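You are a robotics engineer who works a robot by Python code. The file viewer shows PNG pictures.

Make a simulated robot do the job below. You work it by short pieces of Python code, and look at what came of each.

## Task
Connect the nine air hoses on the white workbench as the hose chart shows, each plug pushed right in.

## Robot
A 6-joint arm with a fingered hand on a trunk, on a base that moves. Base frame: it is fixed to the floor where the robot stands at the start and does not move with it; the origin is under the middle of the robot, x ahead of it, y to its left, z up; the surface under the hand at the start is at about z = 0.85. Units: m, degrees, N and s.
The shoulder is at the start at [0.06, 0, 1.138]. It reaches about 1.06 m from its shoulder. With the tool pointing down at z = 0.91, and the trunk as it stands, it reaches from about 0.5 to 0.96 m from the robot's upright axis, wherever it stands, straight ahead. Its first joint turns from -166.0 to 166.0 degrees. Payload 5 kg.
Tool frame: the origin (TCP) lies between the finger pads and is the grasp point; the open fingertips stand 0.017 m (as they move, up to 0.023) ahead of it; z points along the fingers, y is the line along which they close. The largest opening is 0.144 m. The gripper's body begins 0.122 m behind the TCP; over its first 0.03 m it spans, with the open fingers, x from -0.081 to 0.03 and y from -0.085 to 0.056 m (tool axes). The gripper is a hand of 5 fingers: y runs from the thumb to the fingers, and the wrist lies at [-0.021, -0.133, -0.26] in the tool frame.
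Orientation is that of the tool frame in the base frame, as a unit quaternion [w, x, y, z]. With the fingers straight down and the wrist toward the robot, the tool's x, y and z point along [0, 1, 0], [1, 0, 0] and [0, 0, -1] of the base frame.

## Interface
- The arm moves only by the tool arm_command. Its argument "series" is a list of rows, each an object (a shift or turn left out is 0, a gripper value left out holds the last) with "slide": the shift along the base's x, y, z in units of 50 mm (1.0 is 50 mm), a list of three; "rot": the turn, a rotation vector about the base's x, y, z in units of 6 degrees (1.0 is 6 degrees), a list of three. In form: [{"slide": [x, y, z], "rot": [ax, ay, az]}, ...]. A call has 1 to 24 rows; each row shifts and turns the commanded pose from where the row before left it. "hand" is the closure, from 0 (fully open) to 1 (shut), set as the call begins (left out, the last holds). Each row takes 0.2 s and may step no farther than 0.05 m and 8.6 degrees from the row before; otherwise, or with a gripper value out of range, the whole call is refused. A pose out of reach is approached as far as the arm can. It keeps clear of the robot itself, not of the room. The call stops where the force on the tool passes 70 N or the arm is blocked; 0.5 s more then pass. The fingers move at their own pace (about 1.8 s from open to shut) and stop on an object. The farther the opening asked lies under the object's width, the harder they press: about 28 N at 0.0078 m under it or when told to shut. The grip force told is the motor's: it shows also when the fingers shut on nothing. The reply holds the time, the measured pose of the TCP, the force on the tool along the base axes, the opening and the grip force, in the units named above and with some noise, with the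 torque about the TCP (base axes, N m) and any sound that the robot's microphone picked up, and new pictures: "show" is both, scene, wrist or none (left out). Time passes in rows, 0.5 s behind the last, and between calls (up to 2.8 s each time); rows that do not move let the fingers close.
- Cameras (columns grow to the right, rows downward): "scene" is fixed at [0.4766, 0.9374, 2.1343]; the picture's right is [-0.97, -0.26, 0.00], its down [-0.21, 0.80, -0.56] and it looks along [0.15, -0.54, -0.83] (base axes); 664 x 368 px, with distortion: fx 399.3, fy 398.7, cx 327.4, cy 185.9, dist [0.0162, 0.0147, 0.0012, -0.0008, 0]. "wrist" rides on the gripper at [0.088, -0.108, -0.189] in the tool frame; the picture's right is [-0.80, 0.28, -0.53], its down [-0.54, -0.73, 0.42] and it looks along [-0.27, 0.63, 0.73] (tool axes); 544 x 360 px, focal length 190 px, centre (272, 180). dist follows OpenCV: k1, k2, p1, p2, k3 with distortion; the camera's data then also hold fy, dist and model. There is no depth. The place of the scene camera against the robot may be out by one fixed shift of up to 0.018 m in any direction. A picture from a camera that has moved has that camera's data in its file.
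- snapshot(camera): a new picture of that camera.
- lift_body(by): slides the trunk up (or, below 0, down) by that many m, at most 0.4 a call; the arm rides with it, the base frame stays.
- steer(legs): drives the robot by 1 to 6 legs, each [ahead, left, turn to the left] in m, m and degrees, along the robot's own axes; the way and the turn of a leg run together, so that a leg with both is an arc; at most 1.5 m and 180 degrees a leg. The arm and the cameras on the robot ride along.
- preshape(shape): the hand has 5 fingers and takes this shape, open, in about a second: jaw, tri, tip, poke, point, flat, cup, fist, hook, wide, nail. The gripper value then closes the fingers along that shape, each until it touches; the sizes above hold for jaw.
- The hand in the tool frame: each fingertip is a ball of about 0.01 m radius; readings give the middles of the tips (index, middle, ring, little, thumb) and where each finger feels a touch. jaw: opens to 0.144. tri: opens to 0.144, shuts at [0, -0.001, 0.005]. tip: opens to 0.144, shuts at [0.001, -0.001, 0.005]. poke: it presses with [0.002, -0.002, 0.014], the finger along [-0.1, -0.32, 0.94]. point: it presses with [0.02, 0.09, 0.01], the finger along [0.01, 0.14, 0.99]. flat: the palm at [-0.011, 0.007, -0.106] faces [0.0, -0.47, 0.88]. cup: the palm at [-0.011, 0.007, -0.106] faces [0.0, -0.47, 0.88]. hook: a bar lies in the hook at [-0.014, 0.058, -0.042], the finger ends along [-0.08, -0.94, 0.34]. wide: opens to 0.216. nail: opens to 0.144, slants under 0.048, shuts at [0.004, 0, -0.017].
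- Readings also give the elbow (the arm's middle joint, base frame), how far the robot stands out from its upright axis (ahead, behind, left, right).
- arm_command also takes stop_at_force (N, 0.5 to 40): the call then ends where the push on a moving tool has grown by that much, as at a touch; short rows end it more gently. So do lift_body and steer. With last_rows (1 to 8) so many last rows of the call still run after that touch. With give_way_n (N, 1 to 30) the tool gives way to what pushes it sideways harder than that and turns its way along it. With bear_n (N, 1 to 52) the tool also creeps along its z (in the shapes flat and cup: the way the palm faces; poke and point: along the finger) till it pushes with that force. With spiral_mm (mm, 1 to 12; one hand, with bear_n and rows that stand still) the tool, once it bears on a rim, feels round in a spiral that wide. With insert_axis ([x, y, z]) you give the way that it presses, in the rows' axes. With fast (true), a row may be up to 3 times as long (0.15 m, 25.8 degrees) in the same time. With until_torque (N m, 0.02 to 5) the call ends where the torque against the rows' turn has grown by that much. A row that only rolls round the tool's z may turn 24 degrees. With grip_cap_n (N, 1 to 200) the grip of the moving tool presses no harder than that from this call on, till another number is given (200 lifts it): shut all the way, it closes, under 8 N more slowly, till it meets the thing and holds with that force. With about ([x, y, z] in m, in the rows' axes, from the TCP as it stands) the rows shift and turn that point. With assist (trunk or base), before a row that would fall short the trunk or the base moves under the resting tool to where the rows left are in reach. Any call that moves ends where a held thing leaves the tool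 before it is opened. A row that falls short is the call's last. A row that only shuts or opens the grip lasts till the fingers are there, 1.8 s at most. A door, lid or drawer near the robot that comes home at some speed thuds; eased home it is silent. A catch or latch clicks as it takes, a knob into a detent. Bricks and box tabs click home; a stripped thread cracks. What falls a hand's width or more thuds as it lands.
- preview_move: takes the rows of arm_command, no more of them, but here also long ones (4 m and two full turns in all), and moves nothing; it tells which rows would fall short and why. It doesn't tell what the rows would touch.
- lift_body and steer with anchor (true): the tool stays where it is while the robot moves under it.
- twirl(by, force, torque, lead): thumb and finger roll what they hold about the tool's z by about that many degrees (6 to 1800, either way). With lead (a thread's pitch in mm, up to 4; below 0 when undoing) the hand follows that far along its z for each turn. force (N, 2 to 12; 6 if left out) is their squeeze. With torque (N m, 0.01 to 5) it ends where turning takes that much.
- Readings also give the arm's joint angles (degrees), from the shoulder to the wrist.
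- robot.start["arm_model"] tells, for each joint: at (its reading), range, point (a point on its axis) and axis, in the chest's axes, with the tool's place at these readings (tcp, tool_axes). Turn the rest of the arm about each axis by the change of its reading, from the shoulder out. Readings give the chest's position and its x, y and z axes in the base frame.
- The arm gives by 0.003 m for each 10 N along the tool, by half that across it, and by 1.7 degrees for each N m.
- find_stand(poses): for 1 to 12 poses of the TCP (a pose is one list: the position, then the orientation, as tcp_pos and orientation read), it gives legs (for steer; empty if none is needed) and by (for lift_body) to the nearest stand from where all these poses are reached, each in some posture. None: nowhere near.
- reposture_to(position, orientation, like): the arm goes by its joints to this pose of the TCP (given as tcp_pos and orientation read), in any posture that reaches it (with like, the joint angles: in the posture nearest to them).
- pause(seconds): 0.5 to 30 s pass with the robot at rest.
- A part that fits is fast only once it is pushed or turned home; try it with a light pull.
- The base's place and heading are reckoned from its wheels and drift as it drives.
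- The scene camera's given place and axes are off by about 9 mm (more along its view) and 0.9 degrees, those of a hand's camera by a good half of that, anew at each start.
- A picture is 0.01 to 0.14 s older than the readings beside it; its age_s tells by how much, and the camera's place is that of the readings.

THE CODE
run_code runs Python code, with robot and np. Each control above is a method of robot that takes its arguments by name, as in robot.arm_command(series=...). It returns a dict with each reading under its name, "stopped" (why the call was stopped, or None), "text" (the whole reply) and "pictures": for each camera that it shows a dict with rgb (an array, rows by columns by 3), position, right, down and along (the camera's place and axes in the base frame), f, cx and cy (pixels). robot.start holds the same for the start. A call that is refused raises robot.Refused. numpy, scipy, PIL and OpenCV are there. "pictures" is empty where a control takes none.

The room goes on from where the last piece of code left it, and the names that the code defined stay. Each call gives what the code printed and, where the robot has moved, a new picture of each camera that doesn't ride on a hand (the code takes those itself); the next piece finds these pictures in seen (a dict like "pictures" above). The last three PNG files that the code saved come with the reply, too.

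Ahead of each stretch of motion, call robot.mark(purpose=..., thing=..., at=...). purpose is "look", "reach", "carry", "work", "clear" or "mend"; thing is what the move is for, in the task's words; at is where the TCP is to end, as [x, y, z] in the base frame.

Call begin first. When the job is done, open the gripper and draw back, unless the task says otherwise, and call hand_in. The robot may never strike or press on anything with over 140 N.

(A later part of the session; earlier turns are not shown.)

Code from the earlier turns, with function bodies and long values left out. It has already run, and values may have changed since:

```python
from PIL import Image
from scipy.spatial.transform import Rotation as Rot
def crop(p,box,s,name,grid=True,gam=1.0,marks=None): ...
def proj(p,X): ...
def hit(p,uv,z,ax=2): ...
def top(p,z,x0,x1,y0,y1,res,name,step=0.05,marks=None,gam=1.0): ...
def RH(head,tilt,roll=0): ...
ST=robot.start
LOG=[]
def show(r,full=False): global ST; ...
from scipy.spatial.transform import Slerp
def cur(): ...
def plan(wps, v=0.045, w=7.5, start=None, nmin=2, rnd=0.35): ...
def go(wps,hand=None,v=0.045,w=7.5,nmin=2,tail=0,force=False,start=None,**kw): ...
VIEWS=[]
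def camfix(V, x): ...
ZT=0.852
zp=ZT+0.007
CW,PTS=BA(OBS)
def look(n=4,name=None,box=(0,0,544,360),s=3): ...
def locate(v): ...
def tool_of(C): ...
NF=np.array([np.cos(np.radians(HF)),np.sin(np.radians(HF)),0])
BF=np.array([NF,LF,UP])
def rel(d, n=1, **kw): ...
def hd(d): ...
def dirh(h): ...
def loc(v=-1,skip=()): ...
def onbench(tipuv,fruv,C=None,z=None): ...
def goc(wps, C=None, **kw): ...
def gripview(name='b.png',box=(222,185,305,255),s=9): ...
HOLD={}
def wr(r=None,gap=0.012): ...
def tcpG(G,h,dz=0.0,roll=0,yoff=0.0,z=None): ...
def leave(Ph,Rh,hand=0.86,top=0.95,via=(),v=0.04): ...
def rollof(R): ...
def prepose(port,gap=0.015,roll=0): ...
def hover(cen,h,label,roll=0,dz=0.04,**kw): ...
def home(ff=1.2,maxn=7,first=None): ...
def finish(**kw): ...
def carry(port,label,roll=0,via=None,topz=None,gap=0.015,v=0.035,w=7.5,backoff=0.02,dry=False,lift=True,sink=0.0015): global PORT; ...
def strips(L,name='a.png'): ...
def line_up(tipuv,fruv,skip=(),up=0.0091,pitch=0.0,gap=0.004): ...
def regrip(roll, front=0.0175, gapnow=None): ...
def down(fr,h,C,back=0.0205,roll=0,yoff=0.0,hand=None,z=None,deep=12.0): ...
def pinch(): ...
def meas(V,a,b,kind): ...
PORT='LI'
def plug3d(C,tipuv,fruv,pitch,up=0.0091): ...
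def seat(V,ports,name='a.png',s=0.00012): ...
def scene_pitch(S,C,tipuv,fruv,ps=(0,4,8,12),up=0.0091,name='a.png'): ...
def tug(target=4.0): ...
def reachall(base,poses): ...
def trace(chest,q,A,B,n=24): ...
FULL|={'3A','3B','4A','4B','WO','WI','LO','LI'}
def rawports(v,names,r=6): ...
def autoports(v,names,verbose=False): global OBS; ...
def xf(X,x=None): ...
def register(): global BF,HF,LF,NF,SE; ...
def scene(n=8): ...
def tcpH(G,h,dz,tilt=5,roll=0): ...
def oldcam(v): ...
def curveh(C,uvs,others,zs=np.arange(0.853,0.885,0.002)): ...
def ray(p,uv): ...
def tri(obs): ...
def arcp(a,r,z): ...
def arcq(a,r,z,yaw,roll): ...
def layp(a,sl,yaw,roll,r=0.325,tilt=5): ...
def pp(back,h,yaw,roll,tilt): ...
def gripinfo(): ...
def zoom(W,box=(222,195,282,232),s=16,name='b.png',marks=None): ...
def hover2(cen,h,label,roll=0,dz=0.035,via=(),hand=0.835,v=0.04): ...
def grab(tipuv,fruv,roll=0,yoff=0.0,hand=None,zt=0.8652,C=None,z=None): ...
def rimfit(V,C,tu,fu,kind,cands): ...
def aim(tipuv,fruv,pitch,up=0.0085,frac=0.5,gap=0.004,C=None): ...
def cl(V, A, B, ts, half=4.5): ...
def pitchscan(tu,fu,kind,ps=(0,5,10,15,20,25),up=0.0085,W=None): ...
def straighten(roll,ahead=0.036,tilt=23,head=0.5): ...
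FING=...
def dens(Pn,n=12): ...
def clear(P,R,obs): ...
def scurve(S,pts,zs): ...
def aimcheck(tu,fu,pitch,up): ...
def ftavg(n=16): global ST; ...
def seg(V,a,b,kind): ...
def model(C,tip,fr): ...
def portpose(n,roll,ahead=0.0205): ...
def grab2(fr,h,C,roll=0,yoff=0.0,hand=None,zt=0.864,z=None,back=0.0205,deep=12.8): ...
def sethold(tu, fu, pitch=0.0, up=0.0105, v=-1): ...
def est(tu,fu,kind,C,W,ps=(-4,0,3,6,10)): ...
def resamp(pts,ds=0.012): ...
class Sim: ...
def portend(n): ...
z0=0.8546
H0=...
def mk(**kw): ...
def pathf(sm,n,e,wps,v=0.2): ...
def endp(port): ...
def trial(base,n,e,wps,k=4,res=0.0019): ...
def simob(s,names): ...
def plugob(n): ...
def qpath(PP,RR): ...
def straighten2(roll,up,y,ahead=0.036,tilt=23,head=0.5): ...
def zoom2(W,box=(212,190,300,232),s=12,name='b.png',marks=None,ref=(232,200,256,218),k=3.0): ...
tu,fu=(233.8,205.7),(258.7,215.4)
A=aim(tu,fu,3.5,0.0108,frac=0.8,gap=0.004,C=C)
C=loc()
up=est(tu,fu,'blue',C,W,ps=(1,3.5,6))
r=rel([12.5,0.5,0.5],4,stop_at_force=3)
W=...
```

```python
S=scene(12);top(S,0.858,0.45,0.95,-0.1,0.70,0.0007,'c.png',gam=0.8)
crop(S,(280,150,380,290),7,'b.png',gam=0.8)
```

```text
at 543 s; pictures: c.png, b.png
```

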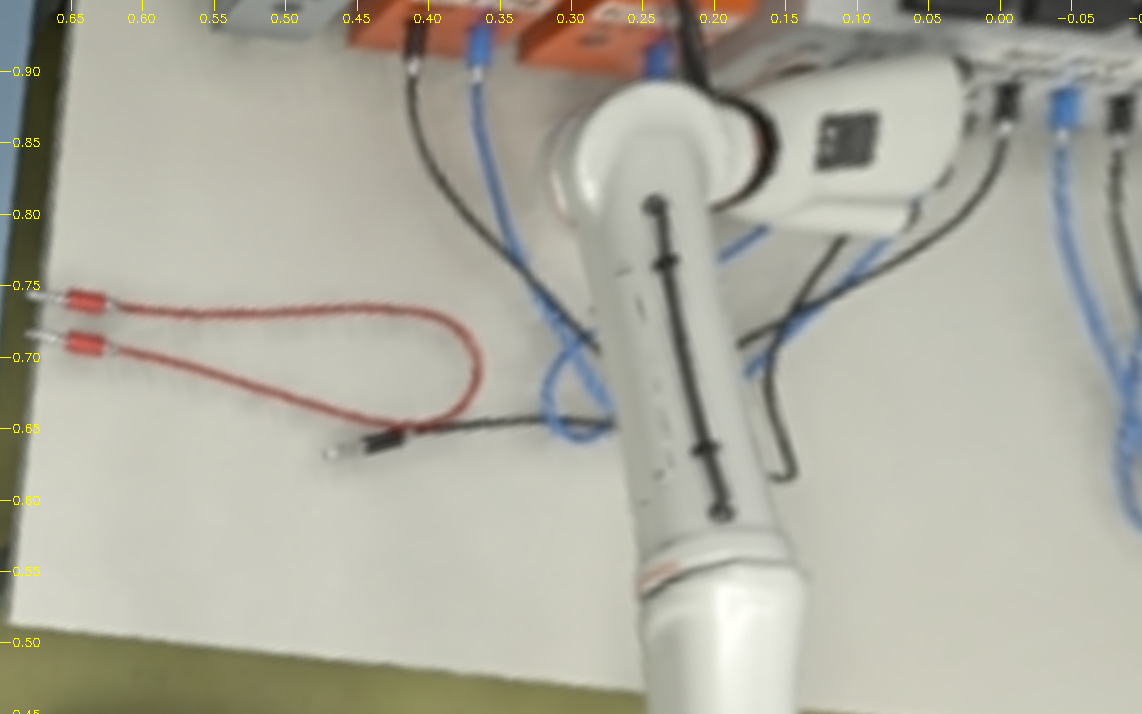

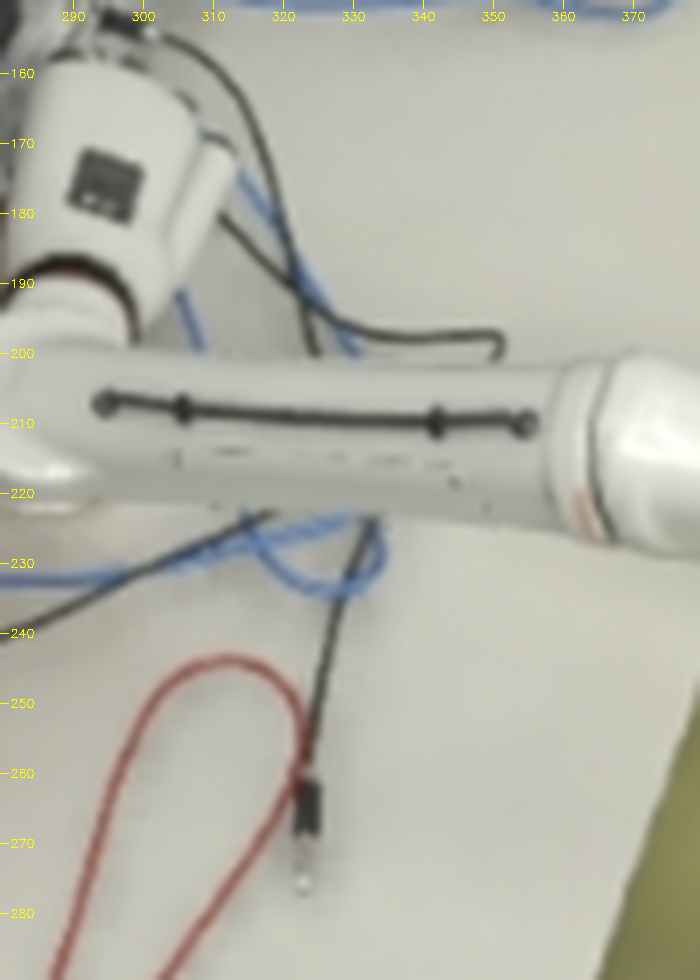

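```python
crop(VIEWS[171],(225,110,305,160),13,'a.png',gam=0.8)
seen_=set()
for l in LOG:
    if l.get('shape')=='nail' and l['gripper_width']>0.028:
        k=round(l['gripper_width'],3)
        if k not in seen_: seen_.add(k);print(l['t'],l['gripper_width'],l['fingertips'])
```

```text
14.2 0.1338 [[-0.0003, 0.0766, 0.0048], [-0.012, -0.0053, -0.068], [-0.0354, -0.0104, -0.08], [-0.0513, -0.0109, -0.0899], [0.0016, -0.0765, 0.0049]]
16.9 0.0281 [[0.0036, 0.0253, -0.0152], [-0.0129, -0.0048, -0.0667], [-0.0349, -0.0094, -0.0792], [-0.0519, -0.0116, -0.0878], [0.0024, -0.0265, -0.0178]]
19.5 0.0286 [[0.0031, 0.0251, -0.0157], [-0.0129, -0.0048, -0.0667], [-0.0345, -0.0099, -0.0783], [-0.0519, -0.0116, -0.0878], [0.0024, -0.0265, -0.0178]]
39.1 0.0296 [[0.0022, 0.0252, -0.0159], [-0.0134, -0.0049, -0.0664], [-0.0344, -0.0102, -0.0789], [-0.0527, -0.0107, -0.0876], [0.0039, -0.0264, -0.0182]]
at 543 s; pictures: a.png
```

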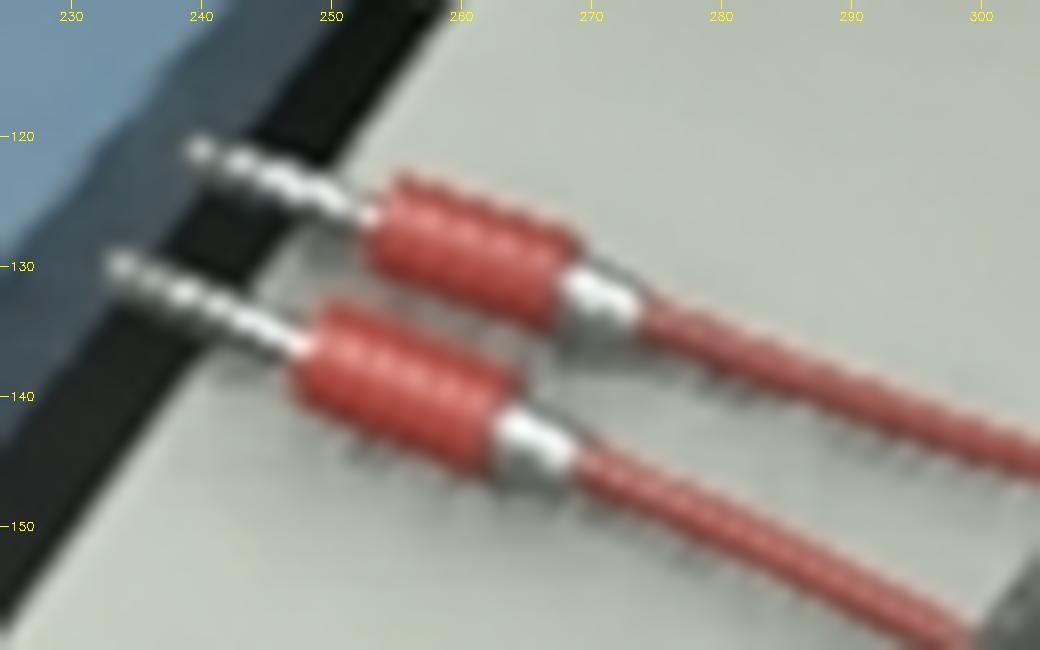

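```python
Cr=locate(171)
for nm,pts in(('R2',[(238.8,120.8),(253.8,126.7),(268,131.6),(273.5,133.6)]),('R1',[(232.6,129.3),(248.3,136.5),(263.2,142.4),(269,144.8)])):
    X=np.array([hit(Cr,q,zp) for q in pts]);print(nm,np.round(X[:,:2],4).tolist(),hd(X[0]-X[3]),np.linalg.norm(X[0]-X[1]))
print('edge',[np.round(hit(Cr,q,ZT),4) for q in((258.8,110),(250,123),(241,136),(225,158))])
for l in LOG:
    if l.get('shape')=='nail' and l['t']<17: print(l['t'],l['gripper_width'],l['fingertips'][0],l['fingertips'][4])
ws=sorted({(round(l['gripper_width'],3),round(l['fingertips'][0][1],3),round(l['fingertips'][0][2],3),round(l['fingertips'][4][1],3),round(l['fingertips'][4][2],3)) for l in LOG if l.get('shape')=='nail' and l['finger_force']<1});print(ws[::max(1,len(ws)//25)])
```

```text
loc [ 0.68  0.54  0.56  0.07  0.04 -0.14] n 3 rms 0.99
R2 [[0.7469, 0.6828], [0.7413, 0.6547], [0.7379, 0.6291], [0.7363, 0.6192]] 80.53761051453638 0.028681694069665302
R1 [[0.7209, 0.6848], [0.7132, 0.6561], [0.7083, 0.6303], [0.7062, 0.6203]] 77.12041464962799 0.02971439861339336
edge [array([0.8051, 0.6617, 0.852 ]), array([0.7583, 0.6658, 0.852 ]), array([0.7182, 0.6696, 0.852 ]), array([0.6623, 0.6759, 0.852 ])]
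14.2 0.1338 [-0.0003, 0.0766, 0.0048] [0.0016, -0.0765, 0.0049]
16.9 0.0281 [0.0036, 0.0253, -0.0152] [0.0024, -0.0265, -0.0178]
[(0.013, 0.017, -0.015, -0.02, -0.018), (0.014, 0.017, -0.016, -0.018, -0.018), (0.015, 0.018, -0.017, -0.019, -0.018), (0.015, 0.018, -0.015, -0.019, -0.018), (0.015, 0.018, -0.015, -0.018, -0.018), (0.016, 0.018, -0.016, -0.019, -0.018), (0.018, 0.02, -0.016, -0.021, -0.018), (0.018, 0.02, -0.016, -0.02, -0.018), (0.018, 0.02, -0.015, -0.021, -0.018), (0.02, 0.021, -0.015, -0.021, -0.018), (0.02, 0.022, -0.015, -0.021, -0.018), (0.021, 0.021, -0.016, -0.022, -0.018), (0.021, 0.021, -0.016, -0.021, -0.019), (0.021, 0.021, -0.016, -0.021, -0.018), (0.021, 0.021, -0.015, -0.022, -0.017), (0.021, 0.021, -0.015, -0.021, -0.019), (0.021, 0.021, -0.015, -0.021, -0.018), (0.021, 0.021, -0.015, -0.021, -0.017), (0.022, 0.02, -0.016, -0.021, -0.018), (0.022, 0.021, -0.017, -0.022, -0.018), (0.022, 0.021, -0.016, -0.022, -0.018), (0.022, 0.021, -0.015, -0.021, -0.019), (0.022, 0.024, -0.016, -0.024, -0.019), (0.022, 0.024, -0.016, -0.024, -0.018), (0.023, 0.022, -0.017, -0.023, -0.018), (0.023, 0.022, -0.015, -0.023, -0.018), (0.023, 0.023, -0.016, -0.024, -0.018), (0.023, 0.023, -0.016, -0.023, -0.019), (0.023, 0.023, -0.016, -0.023, -0.018), (0.023, 0.023, -0.015, -0.024, -0.018), (0.023, 0.024, -0.016, -0.024, -0.017), (0.023, 0.024, -0.015, -0.022, -0.017), (0.024, 0.022, -0.016, -0.022, -0.017), (0.025, 0.023, -0.017, -0.023, -0.018), (0.025, 0.023, -0.016, -0.025, -0.018), (0.025, 0.023, -0.016, -0.023, -0.018), (0.027, 0.024, -0.016, -0.025, -0.016), (0.028, 0.025, -0.015, -0.026, -0.018), (0.029, 0.025, -0.016, -0.026, -0.018), (0.03, 0.025, -0.016, -0.026, -0.018), (0.134, 0.077, 0.005, -0.076, 0.005)]
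at 543 s; pictures: none, as the robot has not moved
```

```python
Rh=RH(80,25,0);Tt=np.array([0.7245,0.638,0.892]);Ph=Tt-Rh@np.array([0.002,-0.040,0.004])
robot.mark(purpose='reach',thing='red hose plug for P',at=[float(x) for x in Ph-[0,0,0.026]])
r=leave(np.array([0.80,0.25,0.968]),RH(8,25,-12),hand=0.865,via=[(np.array([0.845,0.175,0.955]),RH(-4,25,-21))])
W=look(8)
wps=[(np.array([0.775,0.46,0.962]),RH(50,25,-3)),(Ph+[0,-0.02,0.025],RH(76,25,0)),(Ph,Rh)]
rows,PP,RR=plan(wps,0.04);print(qpath(PP,RR));print(robot.preview_move(series=rows)['text'])
seat(W,['1A','1B','2A','2B'],'a.png');crop(W,(0,0,544,360),2,'b.png',gam=0.8)
```

```text
ik ok True rows 5 end [ -1.   5. 102. -76.  65. 100.] maxstep 7.8
t 547.0 tcp [0.7959, 0.2517, 0.9688] F [0.2, 0.2, 0.2] T [0.0, 0.03, 0.01] w 0.0198 gf 0.0 stop None {}
view 186
[[ -2   3 104 -74  63  99]
 [ -3   1 106 -70  58  96]
 [ -4  -1 108 -65  53  91]
 [ -5  -3 109 -59  48  85]
 [ -7  -5 110 -51  44  78]
 [ -8  -5 110 -42  40  69]
 [ -9  -5 110 -34  38  60]
 [-11  -4 110 -27  36  52]
 [-14  -2 109 -20  34  44]
 [-15   1 109 -11  31  34]
 [-16   3 108  -5  29  27]
 [-16   4 109  -2  27  24]]
every row is in reach
fingertips at the last pose, as now bent (base frame): [[0.784, 0.62, 0.91], [0.752, 0.588, 0.951], [0.744, 0.565, 0.95], [0.738, 0.547, 0.953], [0.743, 0.626, 0.912]]
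at 547 s; pictures: scene, a.png, b.png
```

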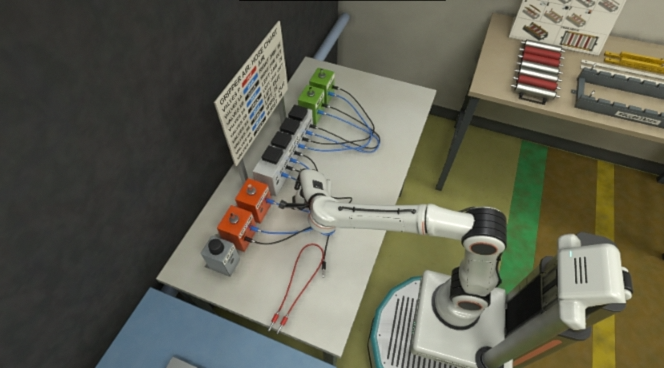

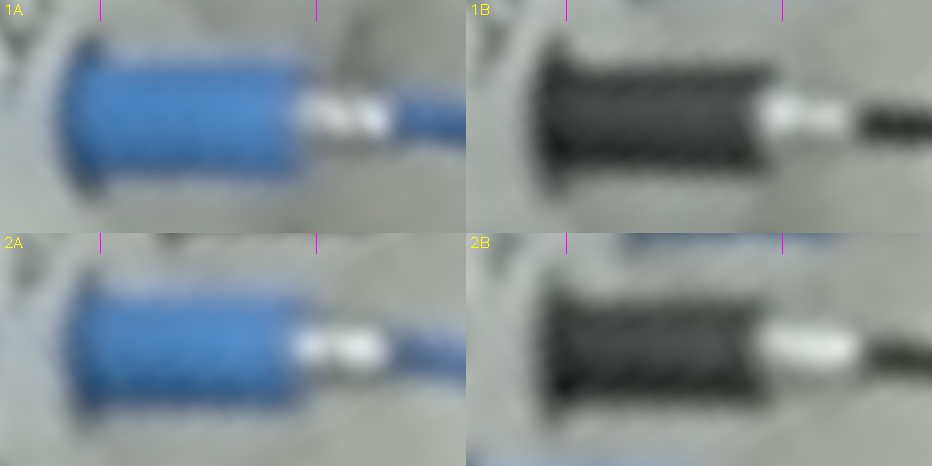

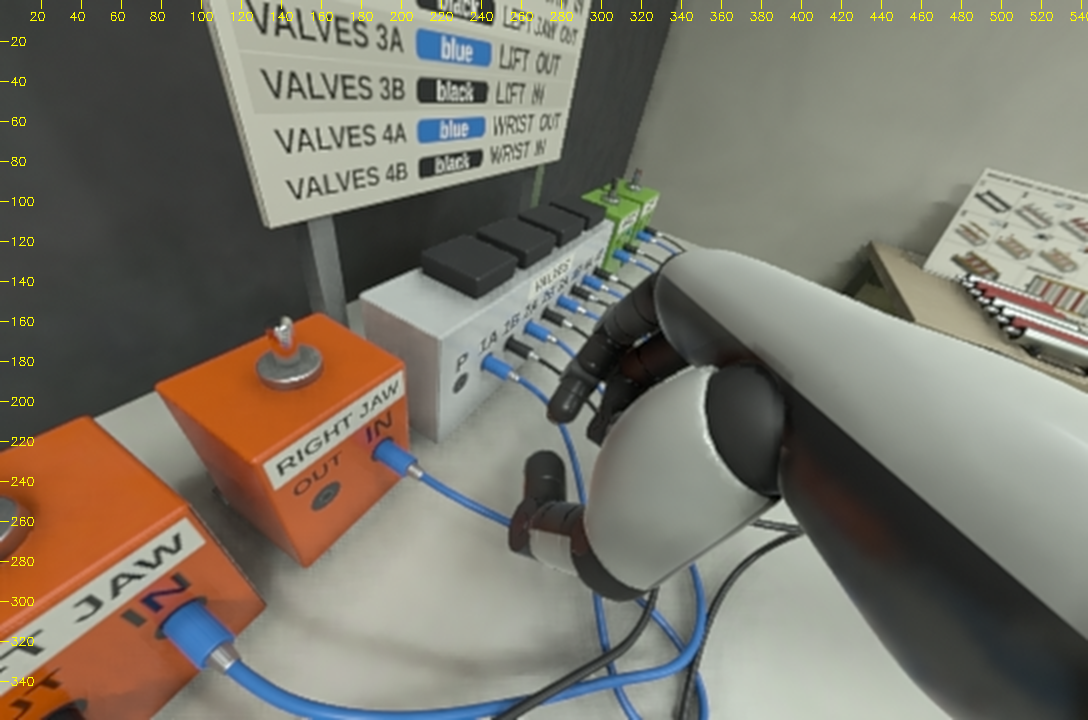

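```python
r=go(wps,hand=0.58,v=0.04);print(ST['fingertips'])
W=look(6);crop(W,(195,160,345,300),7,'b.png',gam=0.8)
P,R=cur();print(P+np.array(ST['fingertips'])@R.T)
S=scene(16);top(S,0.858,0.45,0.95,-0.1,0.70,0.0007,'c.png',gam=0.8)
```

```text
ik ok True rows 12 end [-16.   4. 109.  -2.  27.  24.] maxstep 10.2
t 549.9 tcp [0.7657, 0.6289, 0.8949] F [0.6, -0.7, 0.0] T [0.07, 0.03, 0.0] w 0.0599 gf 0.1 stop None {}
[[-0.0009, 0.0405, -0.0047], [-0.0131, -0.0062, -0.0673], [-0.035, -0.01, -0.0782], [-0.0516, -0.0126, -0.0878], [0.0, -0.0416, -0.0062]]
view 187
[[0.8051 0.6192 0.8987]
 [0.7528 0.5906 0.9506]
 [0.7449 0.5671 0.9514]
 [0.7391 0.5488 0.9532]
 [0.7243 0.6335 0.9006]]
at 550 s; pictures: scene, b.png, c.png
```

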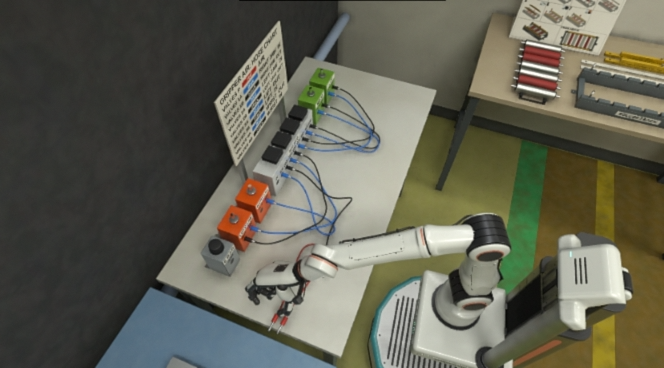

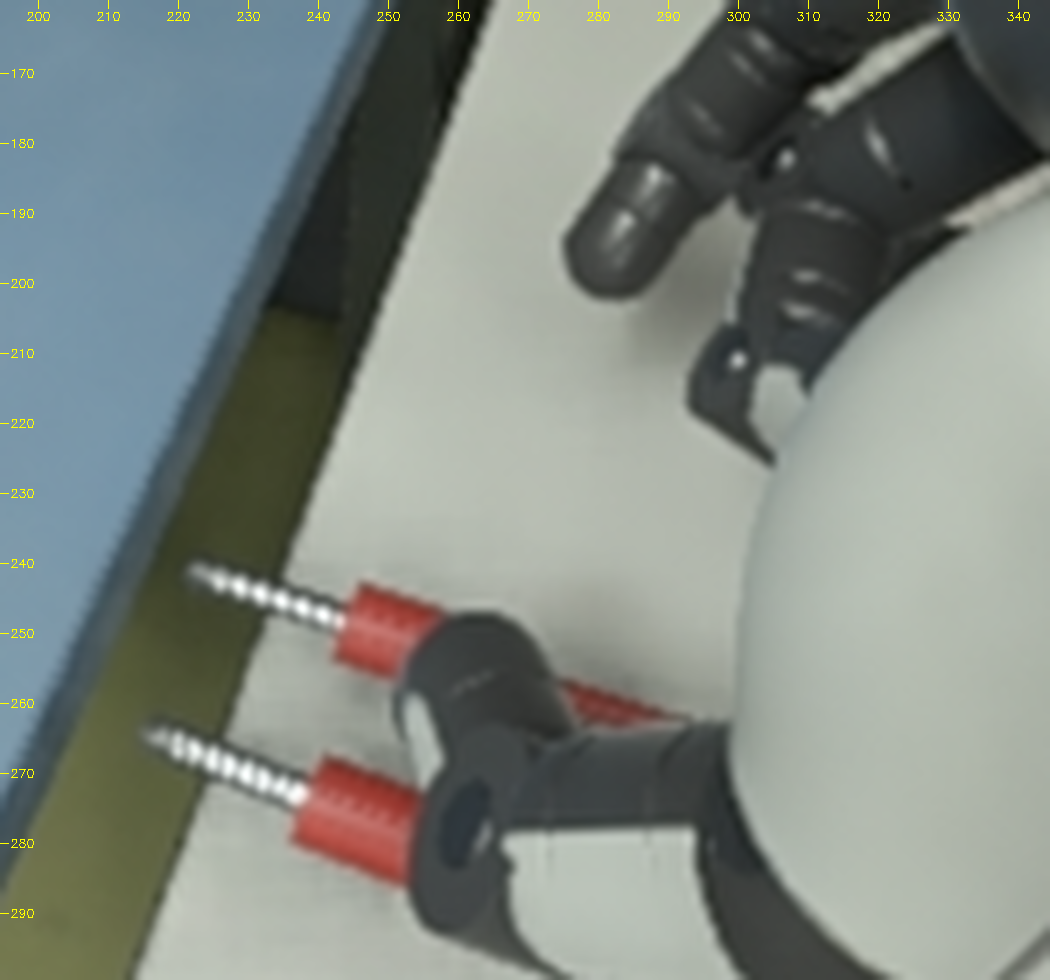

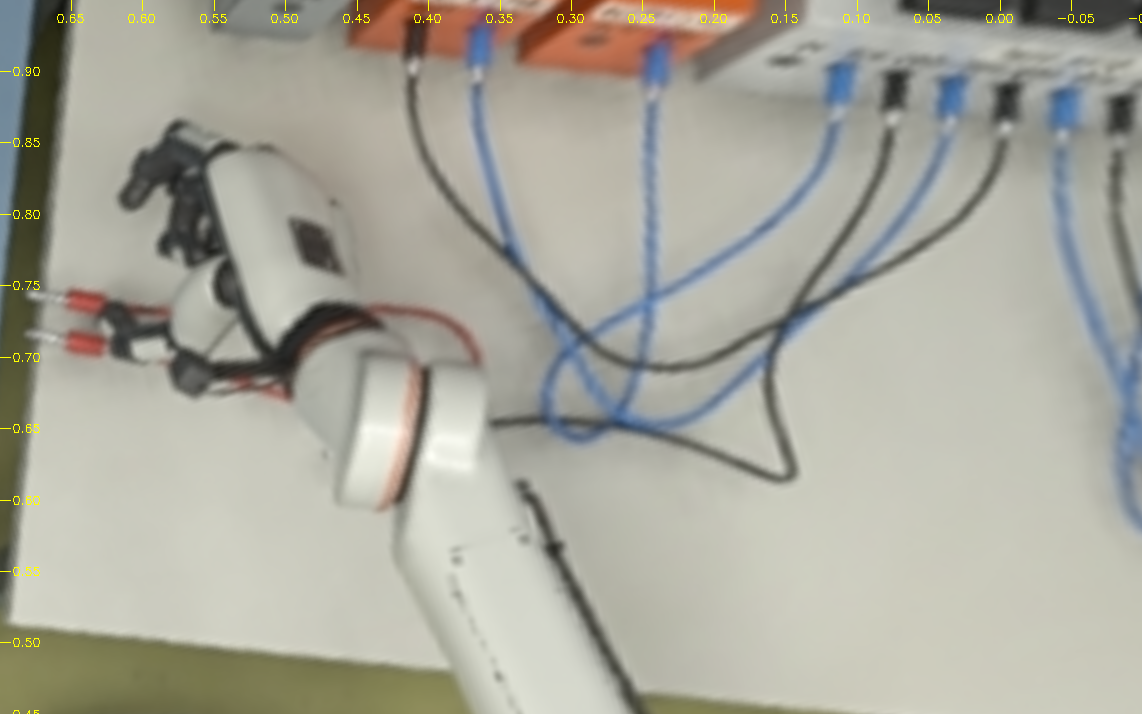

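```python
C=loc();P,R=tool_of(C)
f2,h2=onbench((221.3,240.6),(244,248.3),C);f1,h1=onbench((214.8,263.8),(238.6,273.5),C)
mid=(f2-0.016*dirh(h2)+f1-0.016*dirh(h1))/2;print(mid,np.linalg.norm(f2-0.016*dirh(h2)-f1+0.016*dirh(h1)))
th=np.array([0.0,-0.0416,-0.0062]);sw=dirh(-16)
T1=np.array([mid[0],mid[1],0.874])+0.001*sw
robot.mark(purpose='work',thing='red hose plug, slid clear of its twin',at=[float(x) for x in T1+0.027*sw-R@th-[0,0,0.009]])
r=goc([(T1-R@th+[0,0,0.008],R),(T1-R@th,R)],C,v=0.02)
P,R=cur();Tn=P+R@np.array(ST['fingertips'][4]);print(Tn,T1)
e=T1-Tn;e=np.where(np.abs(e)>0.001,0.6*e,0)
ds=[e+[0,0,-0.0045],0.003*sw+[0,0,-0.003],0.005*sw+[0,0,-0.0015],0.006*sw,0.007*sw,0.006*sw]
r=show(robot.arm_command(series=[{'slide':[float(x) for x in d/0.05]} for d in ds],stop_at_force=5))
P,R=cur();print(P+R@np.array(ST['fingertips'][4]))
W=look(4);crop(W,(195,160,345,300),7,'b.png',gam=0.8)
```

```text
tip [0.7473 0.6844 0.859 ] front [0.743  0.6548 0.859 ] len 29.9 heading 81.6
tip [0.7198 0.6839 0.859 ] front [0.7141 0.6547 0.859 ] len 29.8 heading 78.9
[0.7258 0.639  0.859 ] 0.029692428253214477
ik ok True rows 3 end [-17.   7. 110.  -2.  24.  26.] maxstep 2.2
t 551.1 tcp [0.7657, 0.6338, 0.8676] F [-0.1, -0.2, -0.9] T [-0.03, -0.02, 0.01] w 0.0599 gf 0.1 stop None {}
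[0.7243 0.6384 0.8733] [0.7268 0.6387 0.874 ]
t 553.0 tcp [0.7935, 0.624, 0.8595] F [-0.5, 0.7, 2.2] T [0.03, 0.11, 0.0] w 0.0601 gf 0.0 stop None {'touch': [None, None, None, None, [-0.0046, -0.0388, 0.0068]]}
[0.7524 0.6281 0.8666]
view 188
at 553 s; pictures: scene, b.png
```

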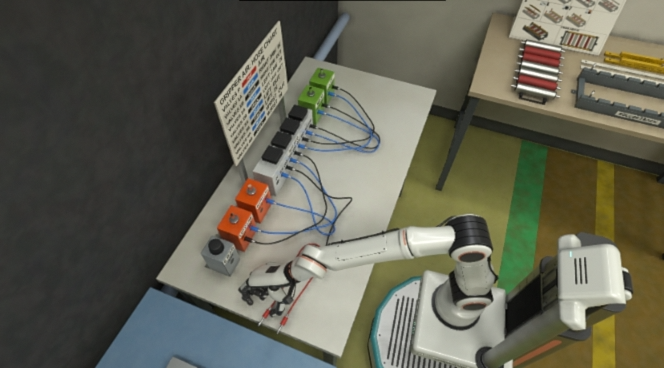

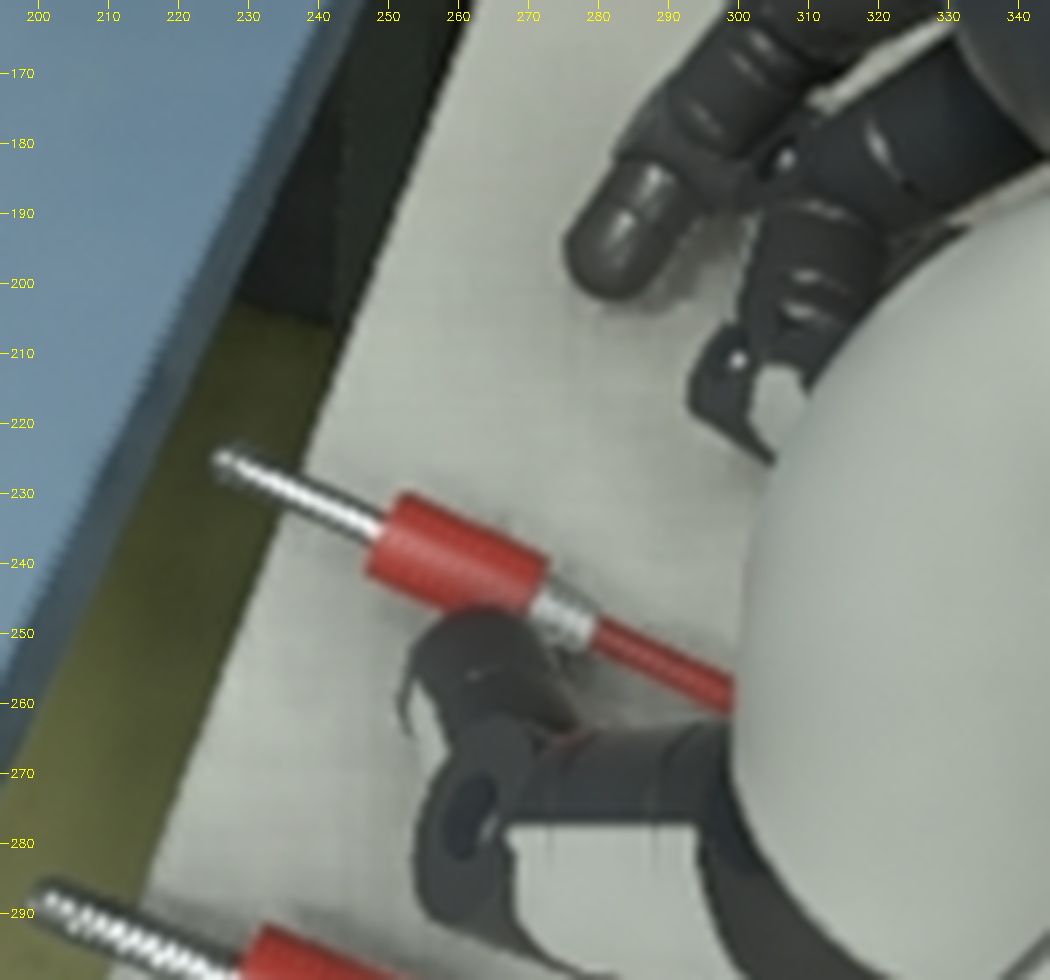

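```python
C=loc();P,R=tool_of(C)
fr,h=onbench((225,224.2),(249.3,235.7),C)
Pq,Rq=tcpG(fr-0.0205*dirh(h),h,0.018,0)
robot.mark(purpose='reach',thing='red hose plug for P',at=[float(x) for x in Pq-[0,0,0.018]])
goc([(P+0.5*(Pq-P)+[0,0,0.008],Slerp([0,1],Rot.from_matrix([R,Rq]))(0.5).as_matrix())],C,v=0.02)
Pq,Rq=tcpG(fr-0.0205*dirh(h),h,0.013,0)
dP=P-tool_of(VIEWS[-1])[0] if False else None
r=go([(Pq,Rq)],hand=0.85,v=0.008,nmin=3)
W=look(4);crop(W,(215,180,315,260),9,'a.png',gam=0.8)
C=loc();P,R=tool_of(C);print(P,Pq,proj(C,[fr+0.03*dirh(h),fr]))
```

```text
loc [-0.79  0.58  0.99  0.05  0.17 -0.06] n 1 rms 1.20
tip [0.7817 0.6772 0.859 ] front [0.7737 0.648  0.859 ] len 30.2 heading 74.8
ik ok True rows 2 end [-17.   8. 108.  -6.  24.  31.] maxstep 5.6
t 554.0 tcp [0.7837, 0.6296, 0.8702] F [-0.6, 0.3, -0.8] T [-0.05, 0.01, -0.02] w 0.0604 gf 0.1 stop None {}
ik ok True rows 3 end [-18.   7. 111. -15.  22.  44.] maxstep 6.1
t 555.8 tcp [0.7706, 0.6289, 0.8606] F [0.3, 0.5, 0.3] T [0.02, 0.0, -0.03] w 0.0204 gf 0.1 stop None {}
view 189
loc [0.57 1.56 0.98 0.16 0.03 0.01] n 2 rms 1.74
[0.7696 0.6284 0.8585] [0.7714 0.6319 0.8607] [[231.3794 209.4517]
 [255.0946 218.0215]]
at 556 s; pictures: scene, a.png
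```

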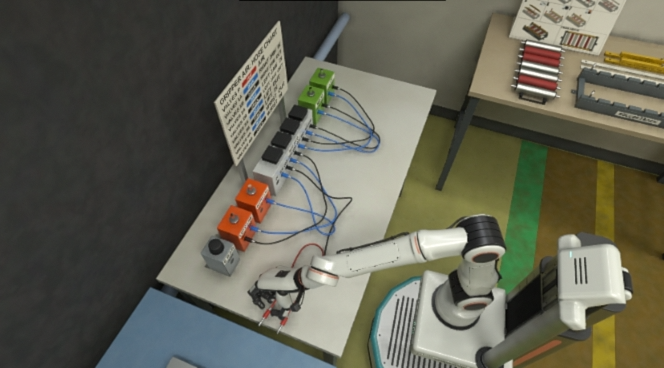

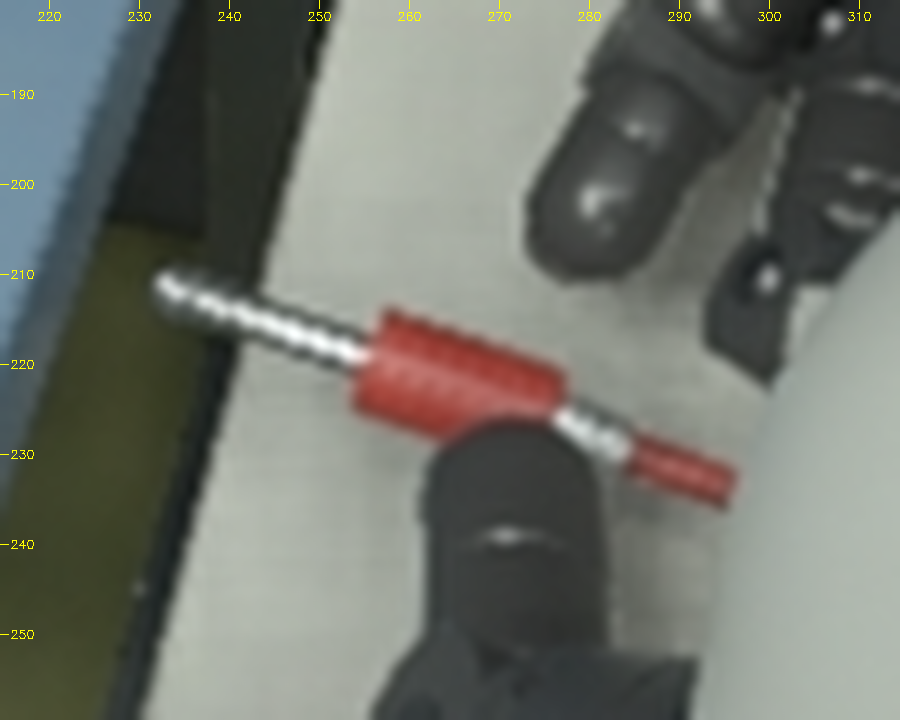

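```python
C=camfix(W,CW);P,R=tool_of(C)
fr,h=onbench((231.5,210.5),(255.3,219.2),C)
Pq,Rq=tcpG(fr-0.0200*dirh(h),74.8,0,0);d=(Pq-P)*1000;print(d)
d[2]=-(cur()[0][2]-0.8472)*1000
r=rel(BF@d,3,stop_at_force=3)
P,R=cur();ft=np.array(ST['fingertips'])[[0,4]];zz=(P+ft@R.T)[:,2];print(zz)
if zz.mean()<0.8662: pinch();gripinfo()
W=gripview()
```

```text
tip [0.7825 0.6776 0.859 ] front [0.7744 0.6484 0.859 ] len 30.3 heading 74.5
[  1.3329   3.5422 -12.6684]
t 557.1 tcp [0.7715, 0.63, 0.8528] F [0.1, 0.1, -0.1] T [0.0, 0.05, 0.02] w 0.0217 gf 0.0 stop stopped in row 3: the force on the tool changed by as much as was asked; the commanded pose now lies on the row's line, as far along as the tool got {'touch': [None, None, None, None, [-0.0058, -0.0567, -0.016]]}
[0.8685 0.8709]
view 190
at 557 s; pictures: scene, b.png
```

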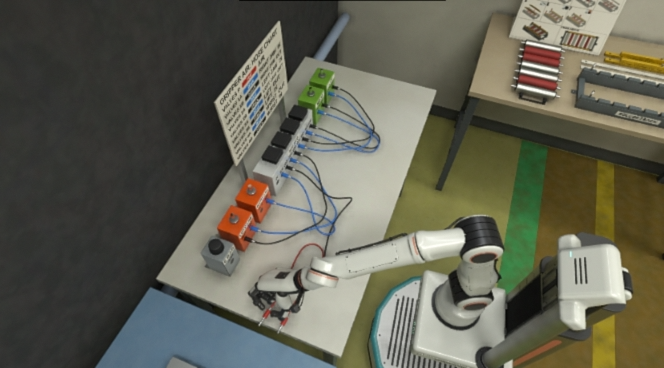

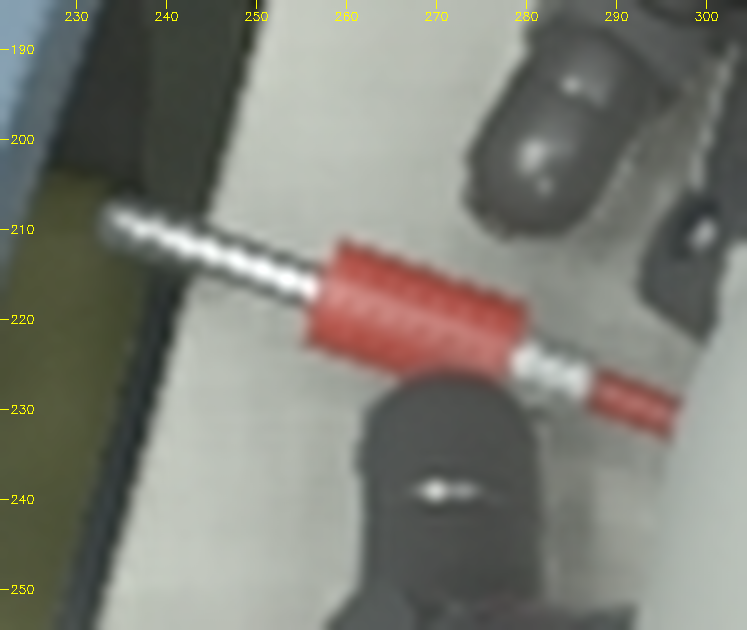

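```python
rt=dirh(74.8-90)
ds=(0.0055*rt,0.0035*rt+[0,0,-0.0025],0.002*rt+[0,0,-0.0033])
r=show(robot.arm_command(series=[{'slide':[float(x) for x in d/0.05]} for d in ds],hand=0.895,stop_at_force=4))
P,R=cur();ft=np.array(ST['fingertips'])[[0,4]];zz=(P+ft@R.T)[:,2];print(zz)
if zz.mean()<0.8662: pinch();gripinfo()
W=gripview()
```

```text
t 558.5 tcp [0.7838, 0.628, 0.8456] F [0.2, 0.6, 0.6] T [0.01, 0.0, 0.01] w 0.0151 gf 0.2 stop None {}
[0.8608 0.8618]
t 560.2 tcp [0.7827, 0.6287, 0.8476] F [-0.6, 0.4, 1.4] T [-0.03, 0.01, 0.02] w 0.0064 gf 14.7 stop None {'mean force': [-0.02, -0.2, 0.25], 'touch': [[0.0031, 0.0057, -0.0111], None, None, None, [0.0014, -0.0071, -0.0145]]}
[0.0042, 0.0135, -0.0154] [0.0017, -0.0149, -0.0181]
grip: d 28.6 tipz [0.8634 0.8647] gf 14.7
view 191
at 560 s; pictures: scene, b.png
```

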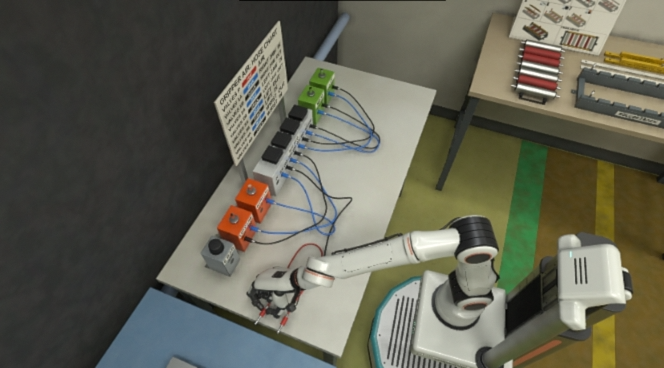

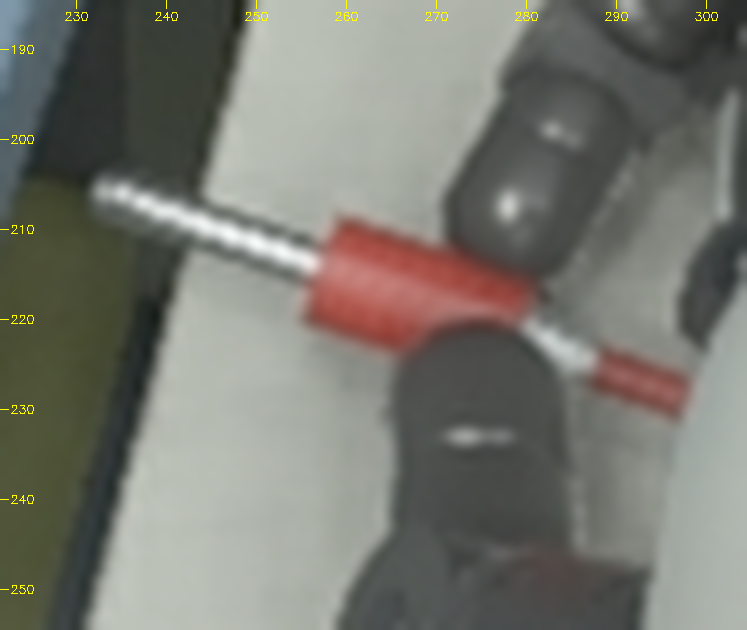

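```python
sethold((231.8,205.5),(257.0,214.5),0,0.0112)
H0['H7']=portend('RJI')+[(0.81,0.268,0.893),(0.745,0.252,0.862),(0.69,0.252,z0),(0.655,0.268,z0),(0.643,0.292,0.858),(0.662,0.318,0.862),(0.70,0.308,0.858),(0.725,0.278,0.864),(0.745,0.245,0.876),(0.775,0.198,0.895),(0.81,0.163,0.906)]+portend('1A')[::-1]
H0['H6']=portend('LJI')+[(0.83,0.383,0.902),(0.77,0.352,0.884),(0.71,0.31,0.872),(0.672,0.28,0.866),(0.66,0.24,0.858),(0.678,0.195,0.857),(0.73,0.14,0.864),(0.79,0.093,0.890)]+portend('2A')[::-1]
H0['H9']=portend('1B')+[(0.81,0.12,0.906),(0.755,0.145,0.895),(0.71,0.16,0.884),(0.65,0.16,0.868),(0.612,0.175,0.858),(0.622,0.215,0.858),(0.646,0.268,0.865),(0.655,0.315,z0),(0.648,0.407,0.859),(0.638,0.443,0.859)]
H0['R']=[(0.786,0.647,0.859),(0.776,0.612,0.859),(0.755,0.55,z0),(0.738,0.45,z0),(0.726,0.39,z0),(0.69,0.368,z0),(0.662,0.39,z0),(0.657,0.43,z0),(0.677,0.52,z0),(0.706,0.62,0.859),(0.714,0.655,0.859)]
sm=mk()
for n,e,p in(('H7',1,'1A'),('H9',0,'1B')): sm.clamp(n,e,lambda t,p=p:(PTS[p],NF))
print(sm.L);sm.run(0.6)
Q1=[(0.786,0.647,0.89,75),(0.795,0.55,0.96,58),(0.80,0.39,0.995,28),(0.805,0.25,0.97,2)]+endp('P')
s1,i1=trial(sm,'R',0,Q1,k=6,res=0.0019);w=i1.shape[1]//2
Image.fromarray(np.vstack([i1[:,:w],i1[:,w:]])).save('a.png')
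FING['thumb']=[[4,-22,-18],[2,-52,-31],[3,-60,-70],[0,-50,-110]]
ob=plugob('1A')+plugob('RJI')+[(sm.X[sm.sl['H7']][:14],0.003),(sm.X[sm.sl['H7']][-16:],0.003)]
for roll in (-16,-20,-24):
  for g in (0.017,0,-0.03):
    Pg,Rg=prepose('P',g,roll);c=clear(Pg,Rg,ob);print(roll,g,c['index'],c['thumb'],min(c['mid']),min(c['ring']))
```

```text
loc [ 0.74  0.79  0.69  0.07  0.04 -0.07] n 2 rms 1.07
[ 0.0487 -0.0014  0.0104] [ 0.0215 -0.0015 -0.0023] 74.4191657030901
{'H8': np.float64(0.6368618142609566), 'H6': np.float64(0.6241073343896296), 'H7': np.float64(0.6354810033779329), 'H9': np.float64(0.5711540719586371), 'R': np.float64(0.6203361263045707)}
-16 0.017 [35, 24, 99, 97, 90, 11] [60, 54, 48, 38, 20, 32] 47 55
-16 0 [20, 12, 93, 93, 92, 8] [50, 47, 34, 26, 18, 39] 41 47
-16 -0.03 [4, 7, 89, 92, 93, 8] [42, 45, 16, 16, 17, 46] 32 34
-20 0.017 [36, 25, 99, 96, 90, 12] [60, 54, 48, 38, 18, 32] 48 55
-20 0 [21, 13, 93, 92, 91, 10] [50, 47, 34, 25, 16, 38] 42 48
-20 -0.03 [6, 9, 88, 91, 92, 10] [42, 45, 14, 13, 14, 46] 34 36
-24 0.017 [37, 26, 98, 95, 89, 14] [60, 54, 48, 38, 16, 31] 49 56
-24 0 [22, 15, 92, 91, 90, 12] [50, 47, 34, 24, 14, 38] 44 48
-24 -0.03 [7, 10, 87, 90, 91, 11] [42, 45, 12, 9, 10, 46] 36 38
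at 560 s; pictures: a.png
```

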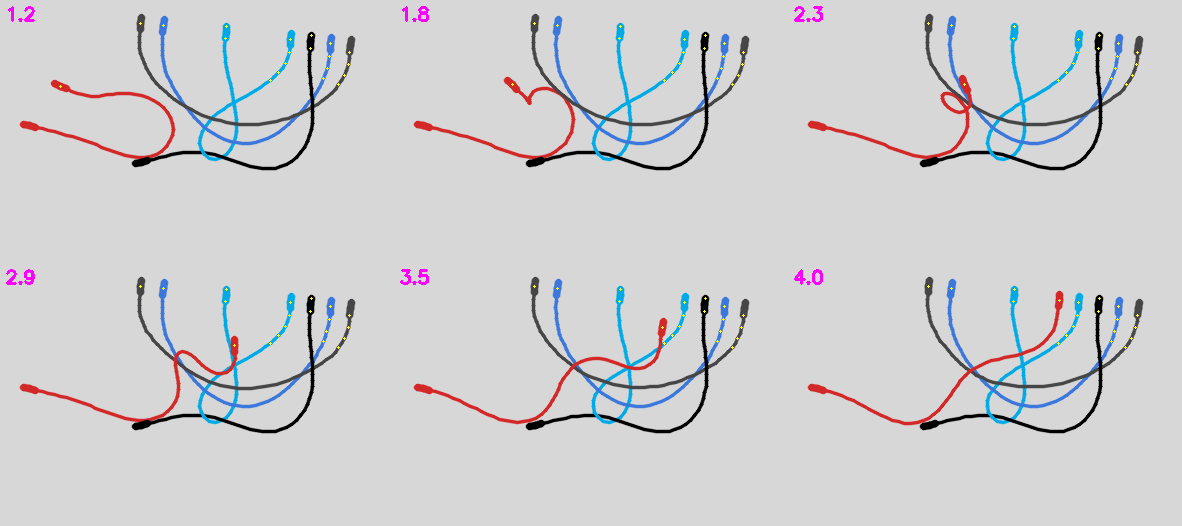

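```python
via=[([0.787,0.555,0.955],RH(64,25,0)),([0.785,0.40,1.015],RH(37,25,-6)),([0.785,0.26,0.975],RH(6,25,-17))]
Pg,Rg=prepose('P',0.017,-22);P,R=tool_of(HOLD['C'])
wps=[(P+[0,0,0.008],R),(P+[0,0,0.028],R)]+[(np.array(Q),Rr) for Q,Rr in via]+[(Pg-0.015*NF+[0,0,0.012],Rg),(Pg,Rg)]
rows,PP,RR=plan(wps,0.035,6.5,start=(P,R));t=robot.preview_move(series=rows)['text'];print(t,len(rows))
if t.startswith('every'):
    W=carry('P','red hose plug to P',-22,via=via,v=0.035,w=6.5,sink=0,gap=0.017,backoff=0.015)
    crop(W,(0,0,544,360),2,'a.png',gam=0.8)
```

```text
every row is in reach
fingertips at the last pose, as now bent (base frame): [[0.821, 0.181, 0.922], [0.783, 0.221, 0.963], [0.759, 0.227, 0.961], [0.74, 0.229, 0.96], [0.821, 0.208, 0.912]] 19
ik ok True rows 19 end [ -1.  21.  96. -93.  78. 113.] maxstep 7.6
t 564.5 tcp [0.8227, 0.1858, 0.9027] F [0.0, -1.0, 0.9] T [0.02, 0.01, -0.01] w 0.0057 gf 17.4 stop None {'touch': [[0.0028, 0.0071, -0.0118], None, None, None, [0.0004, -0.0072, -0.0101]]}
[0.0042, 0.0135, -0.0154] [0.0033, -0.0136, -0.0182]
view 192
at 565 s; pictures: scene, b.png, a.png
```

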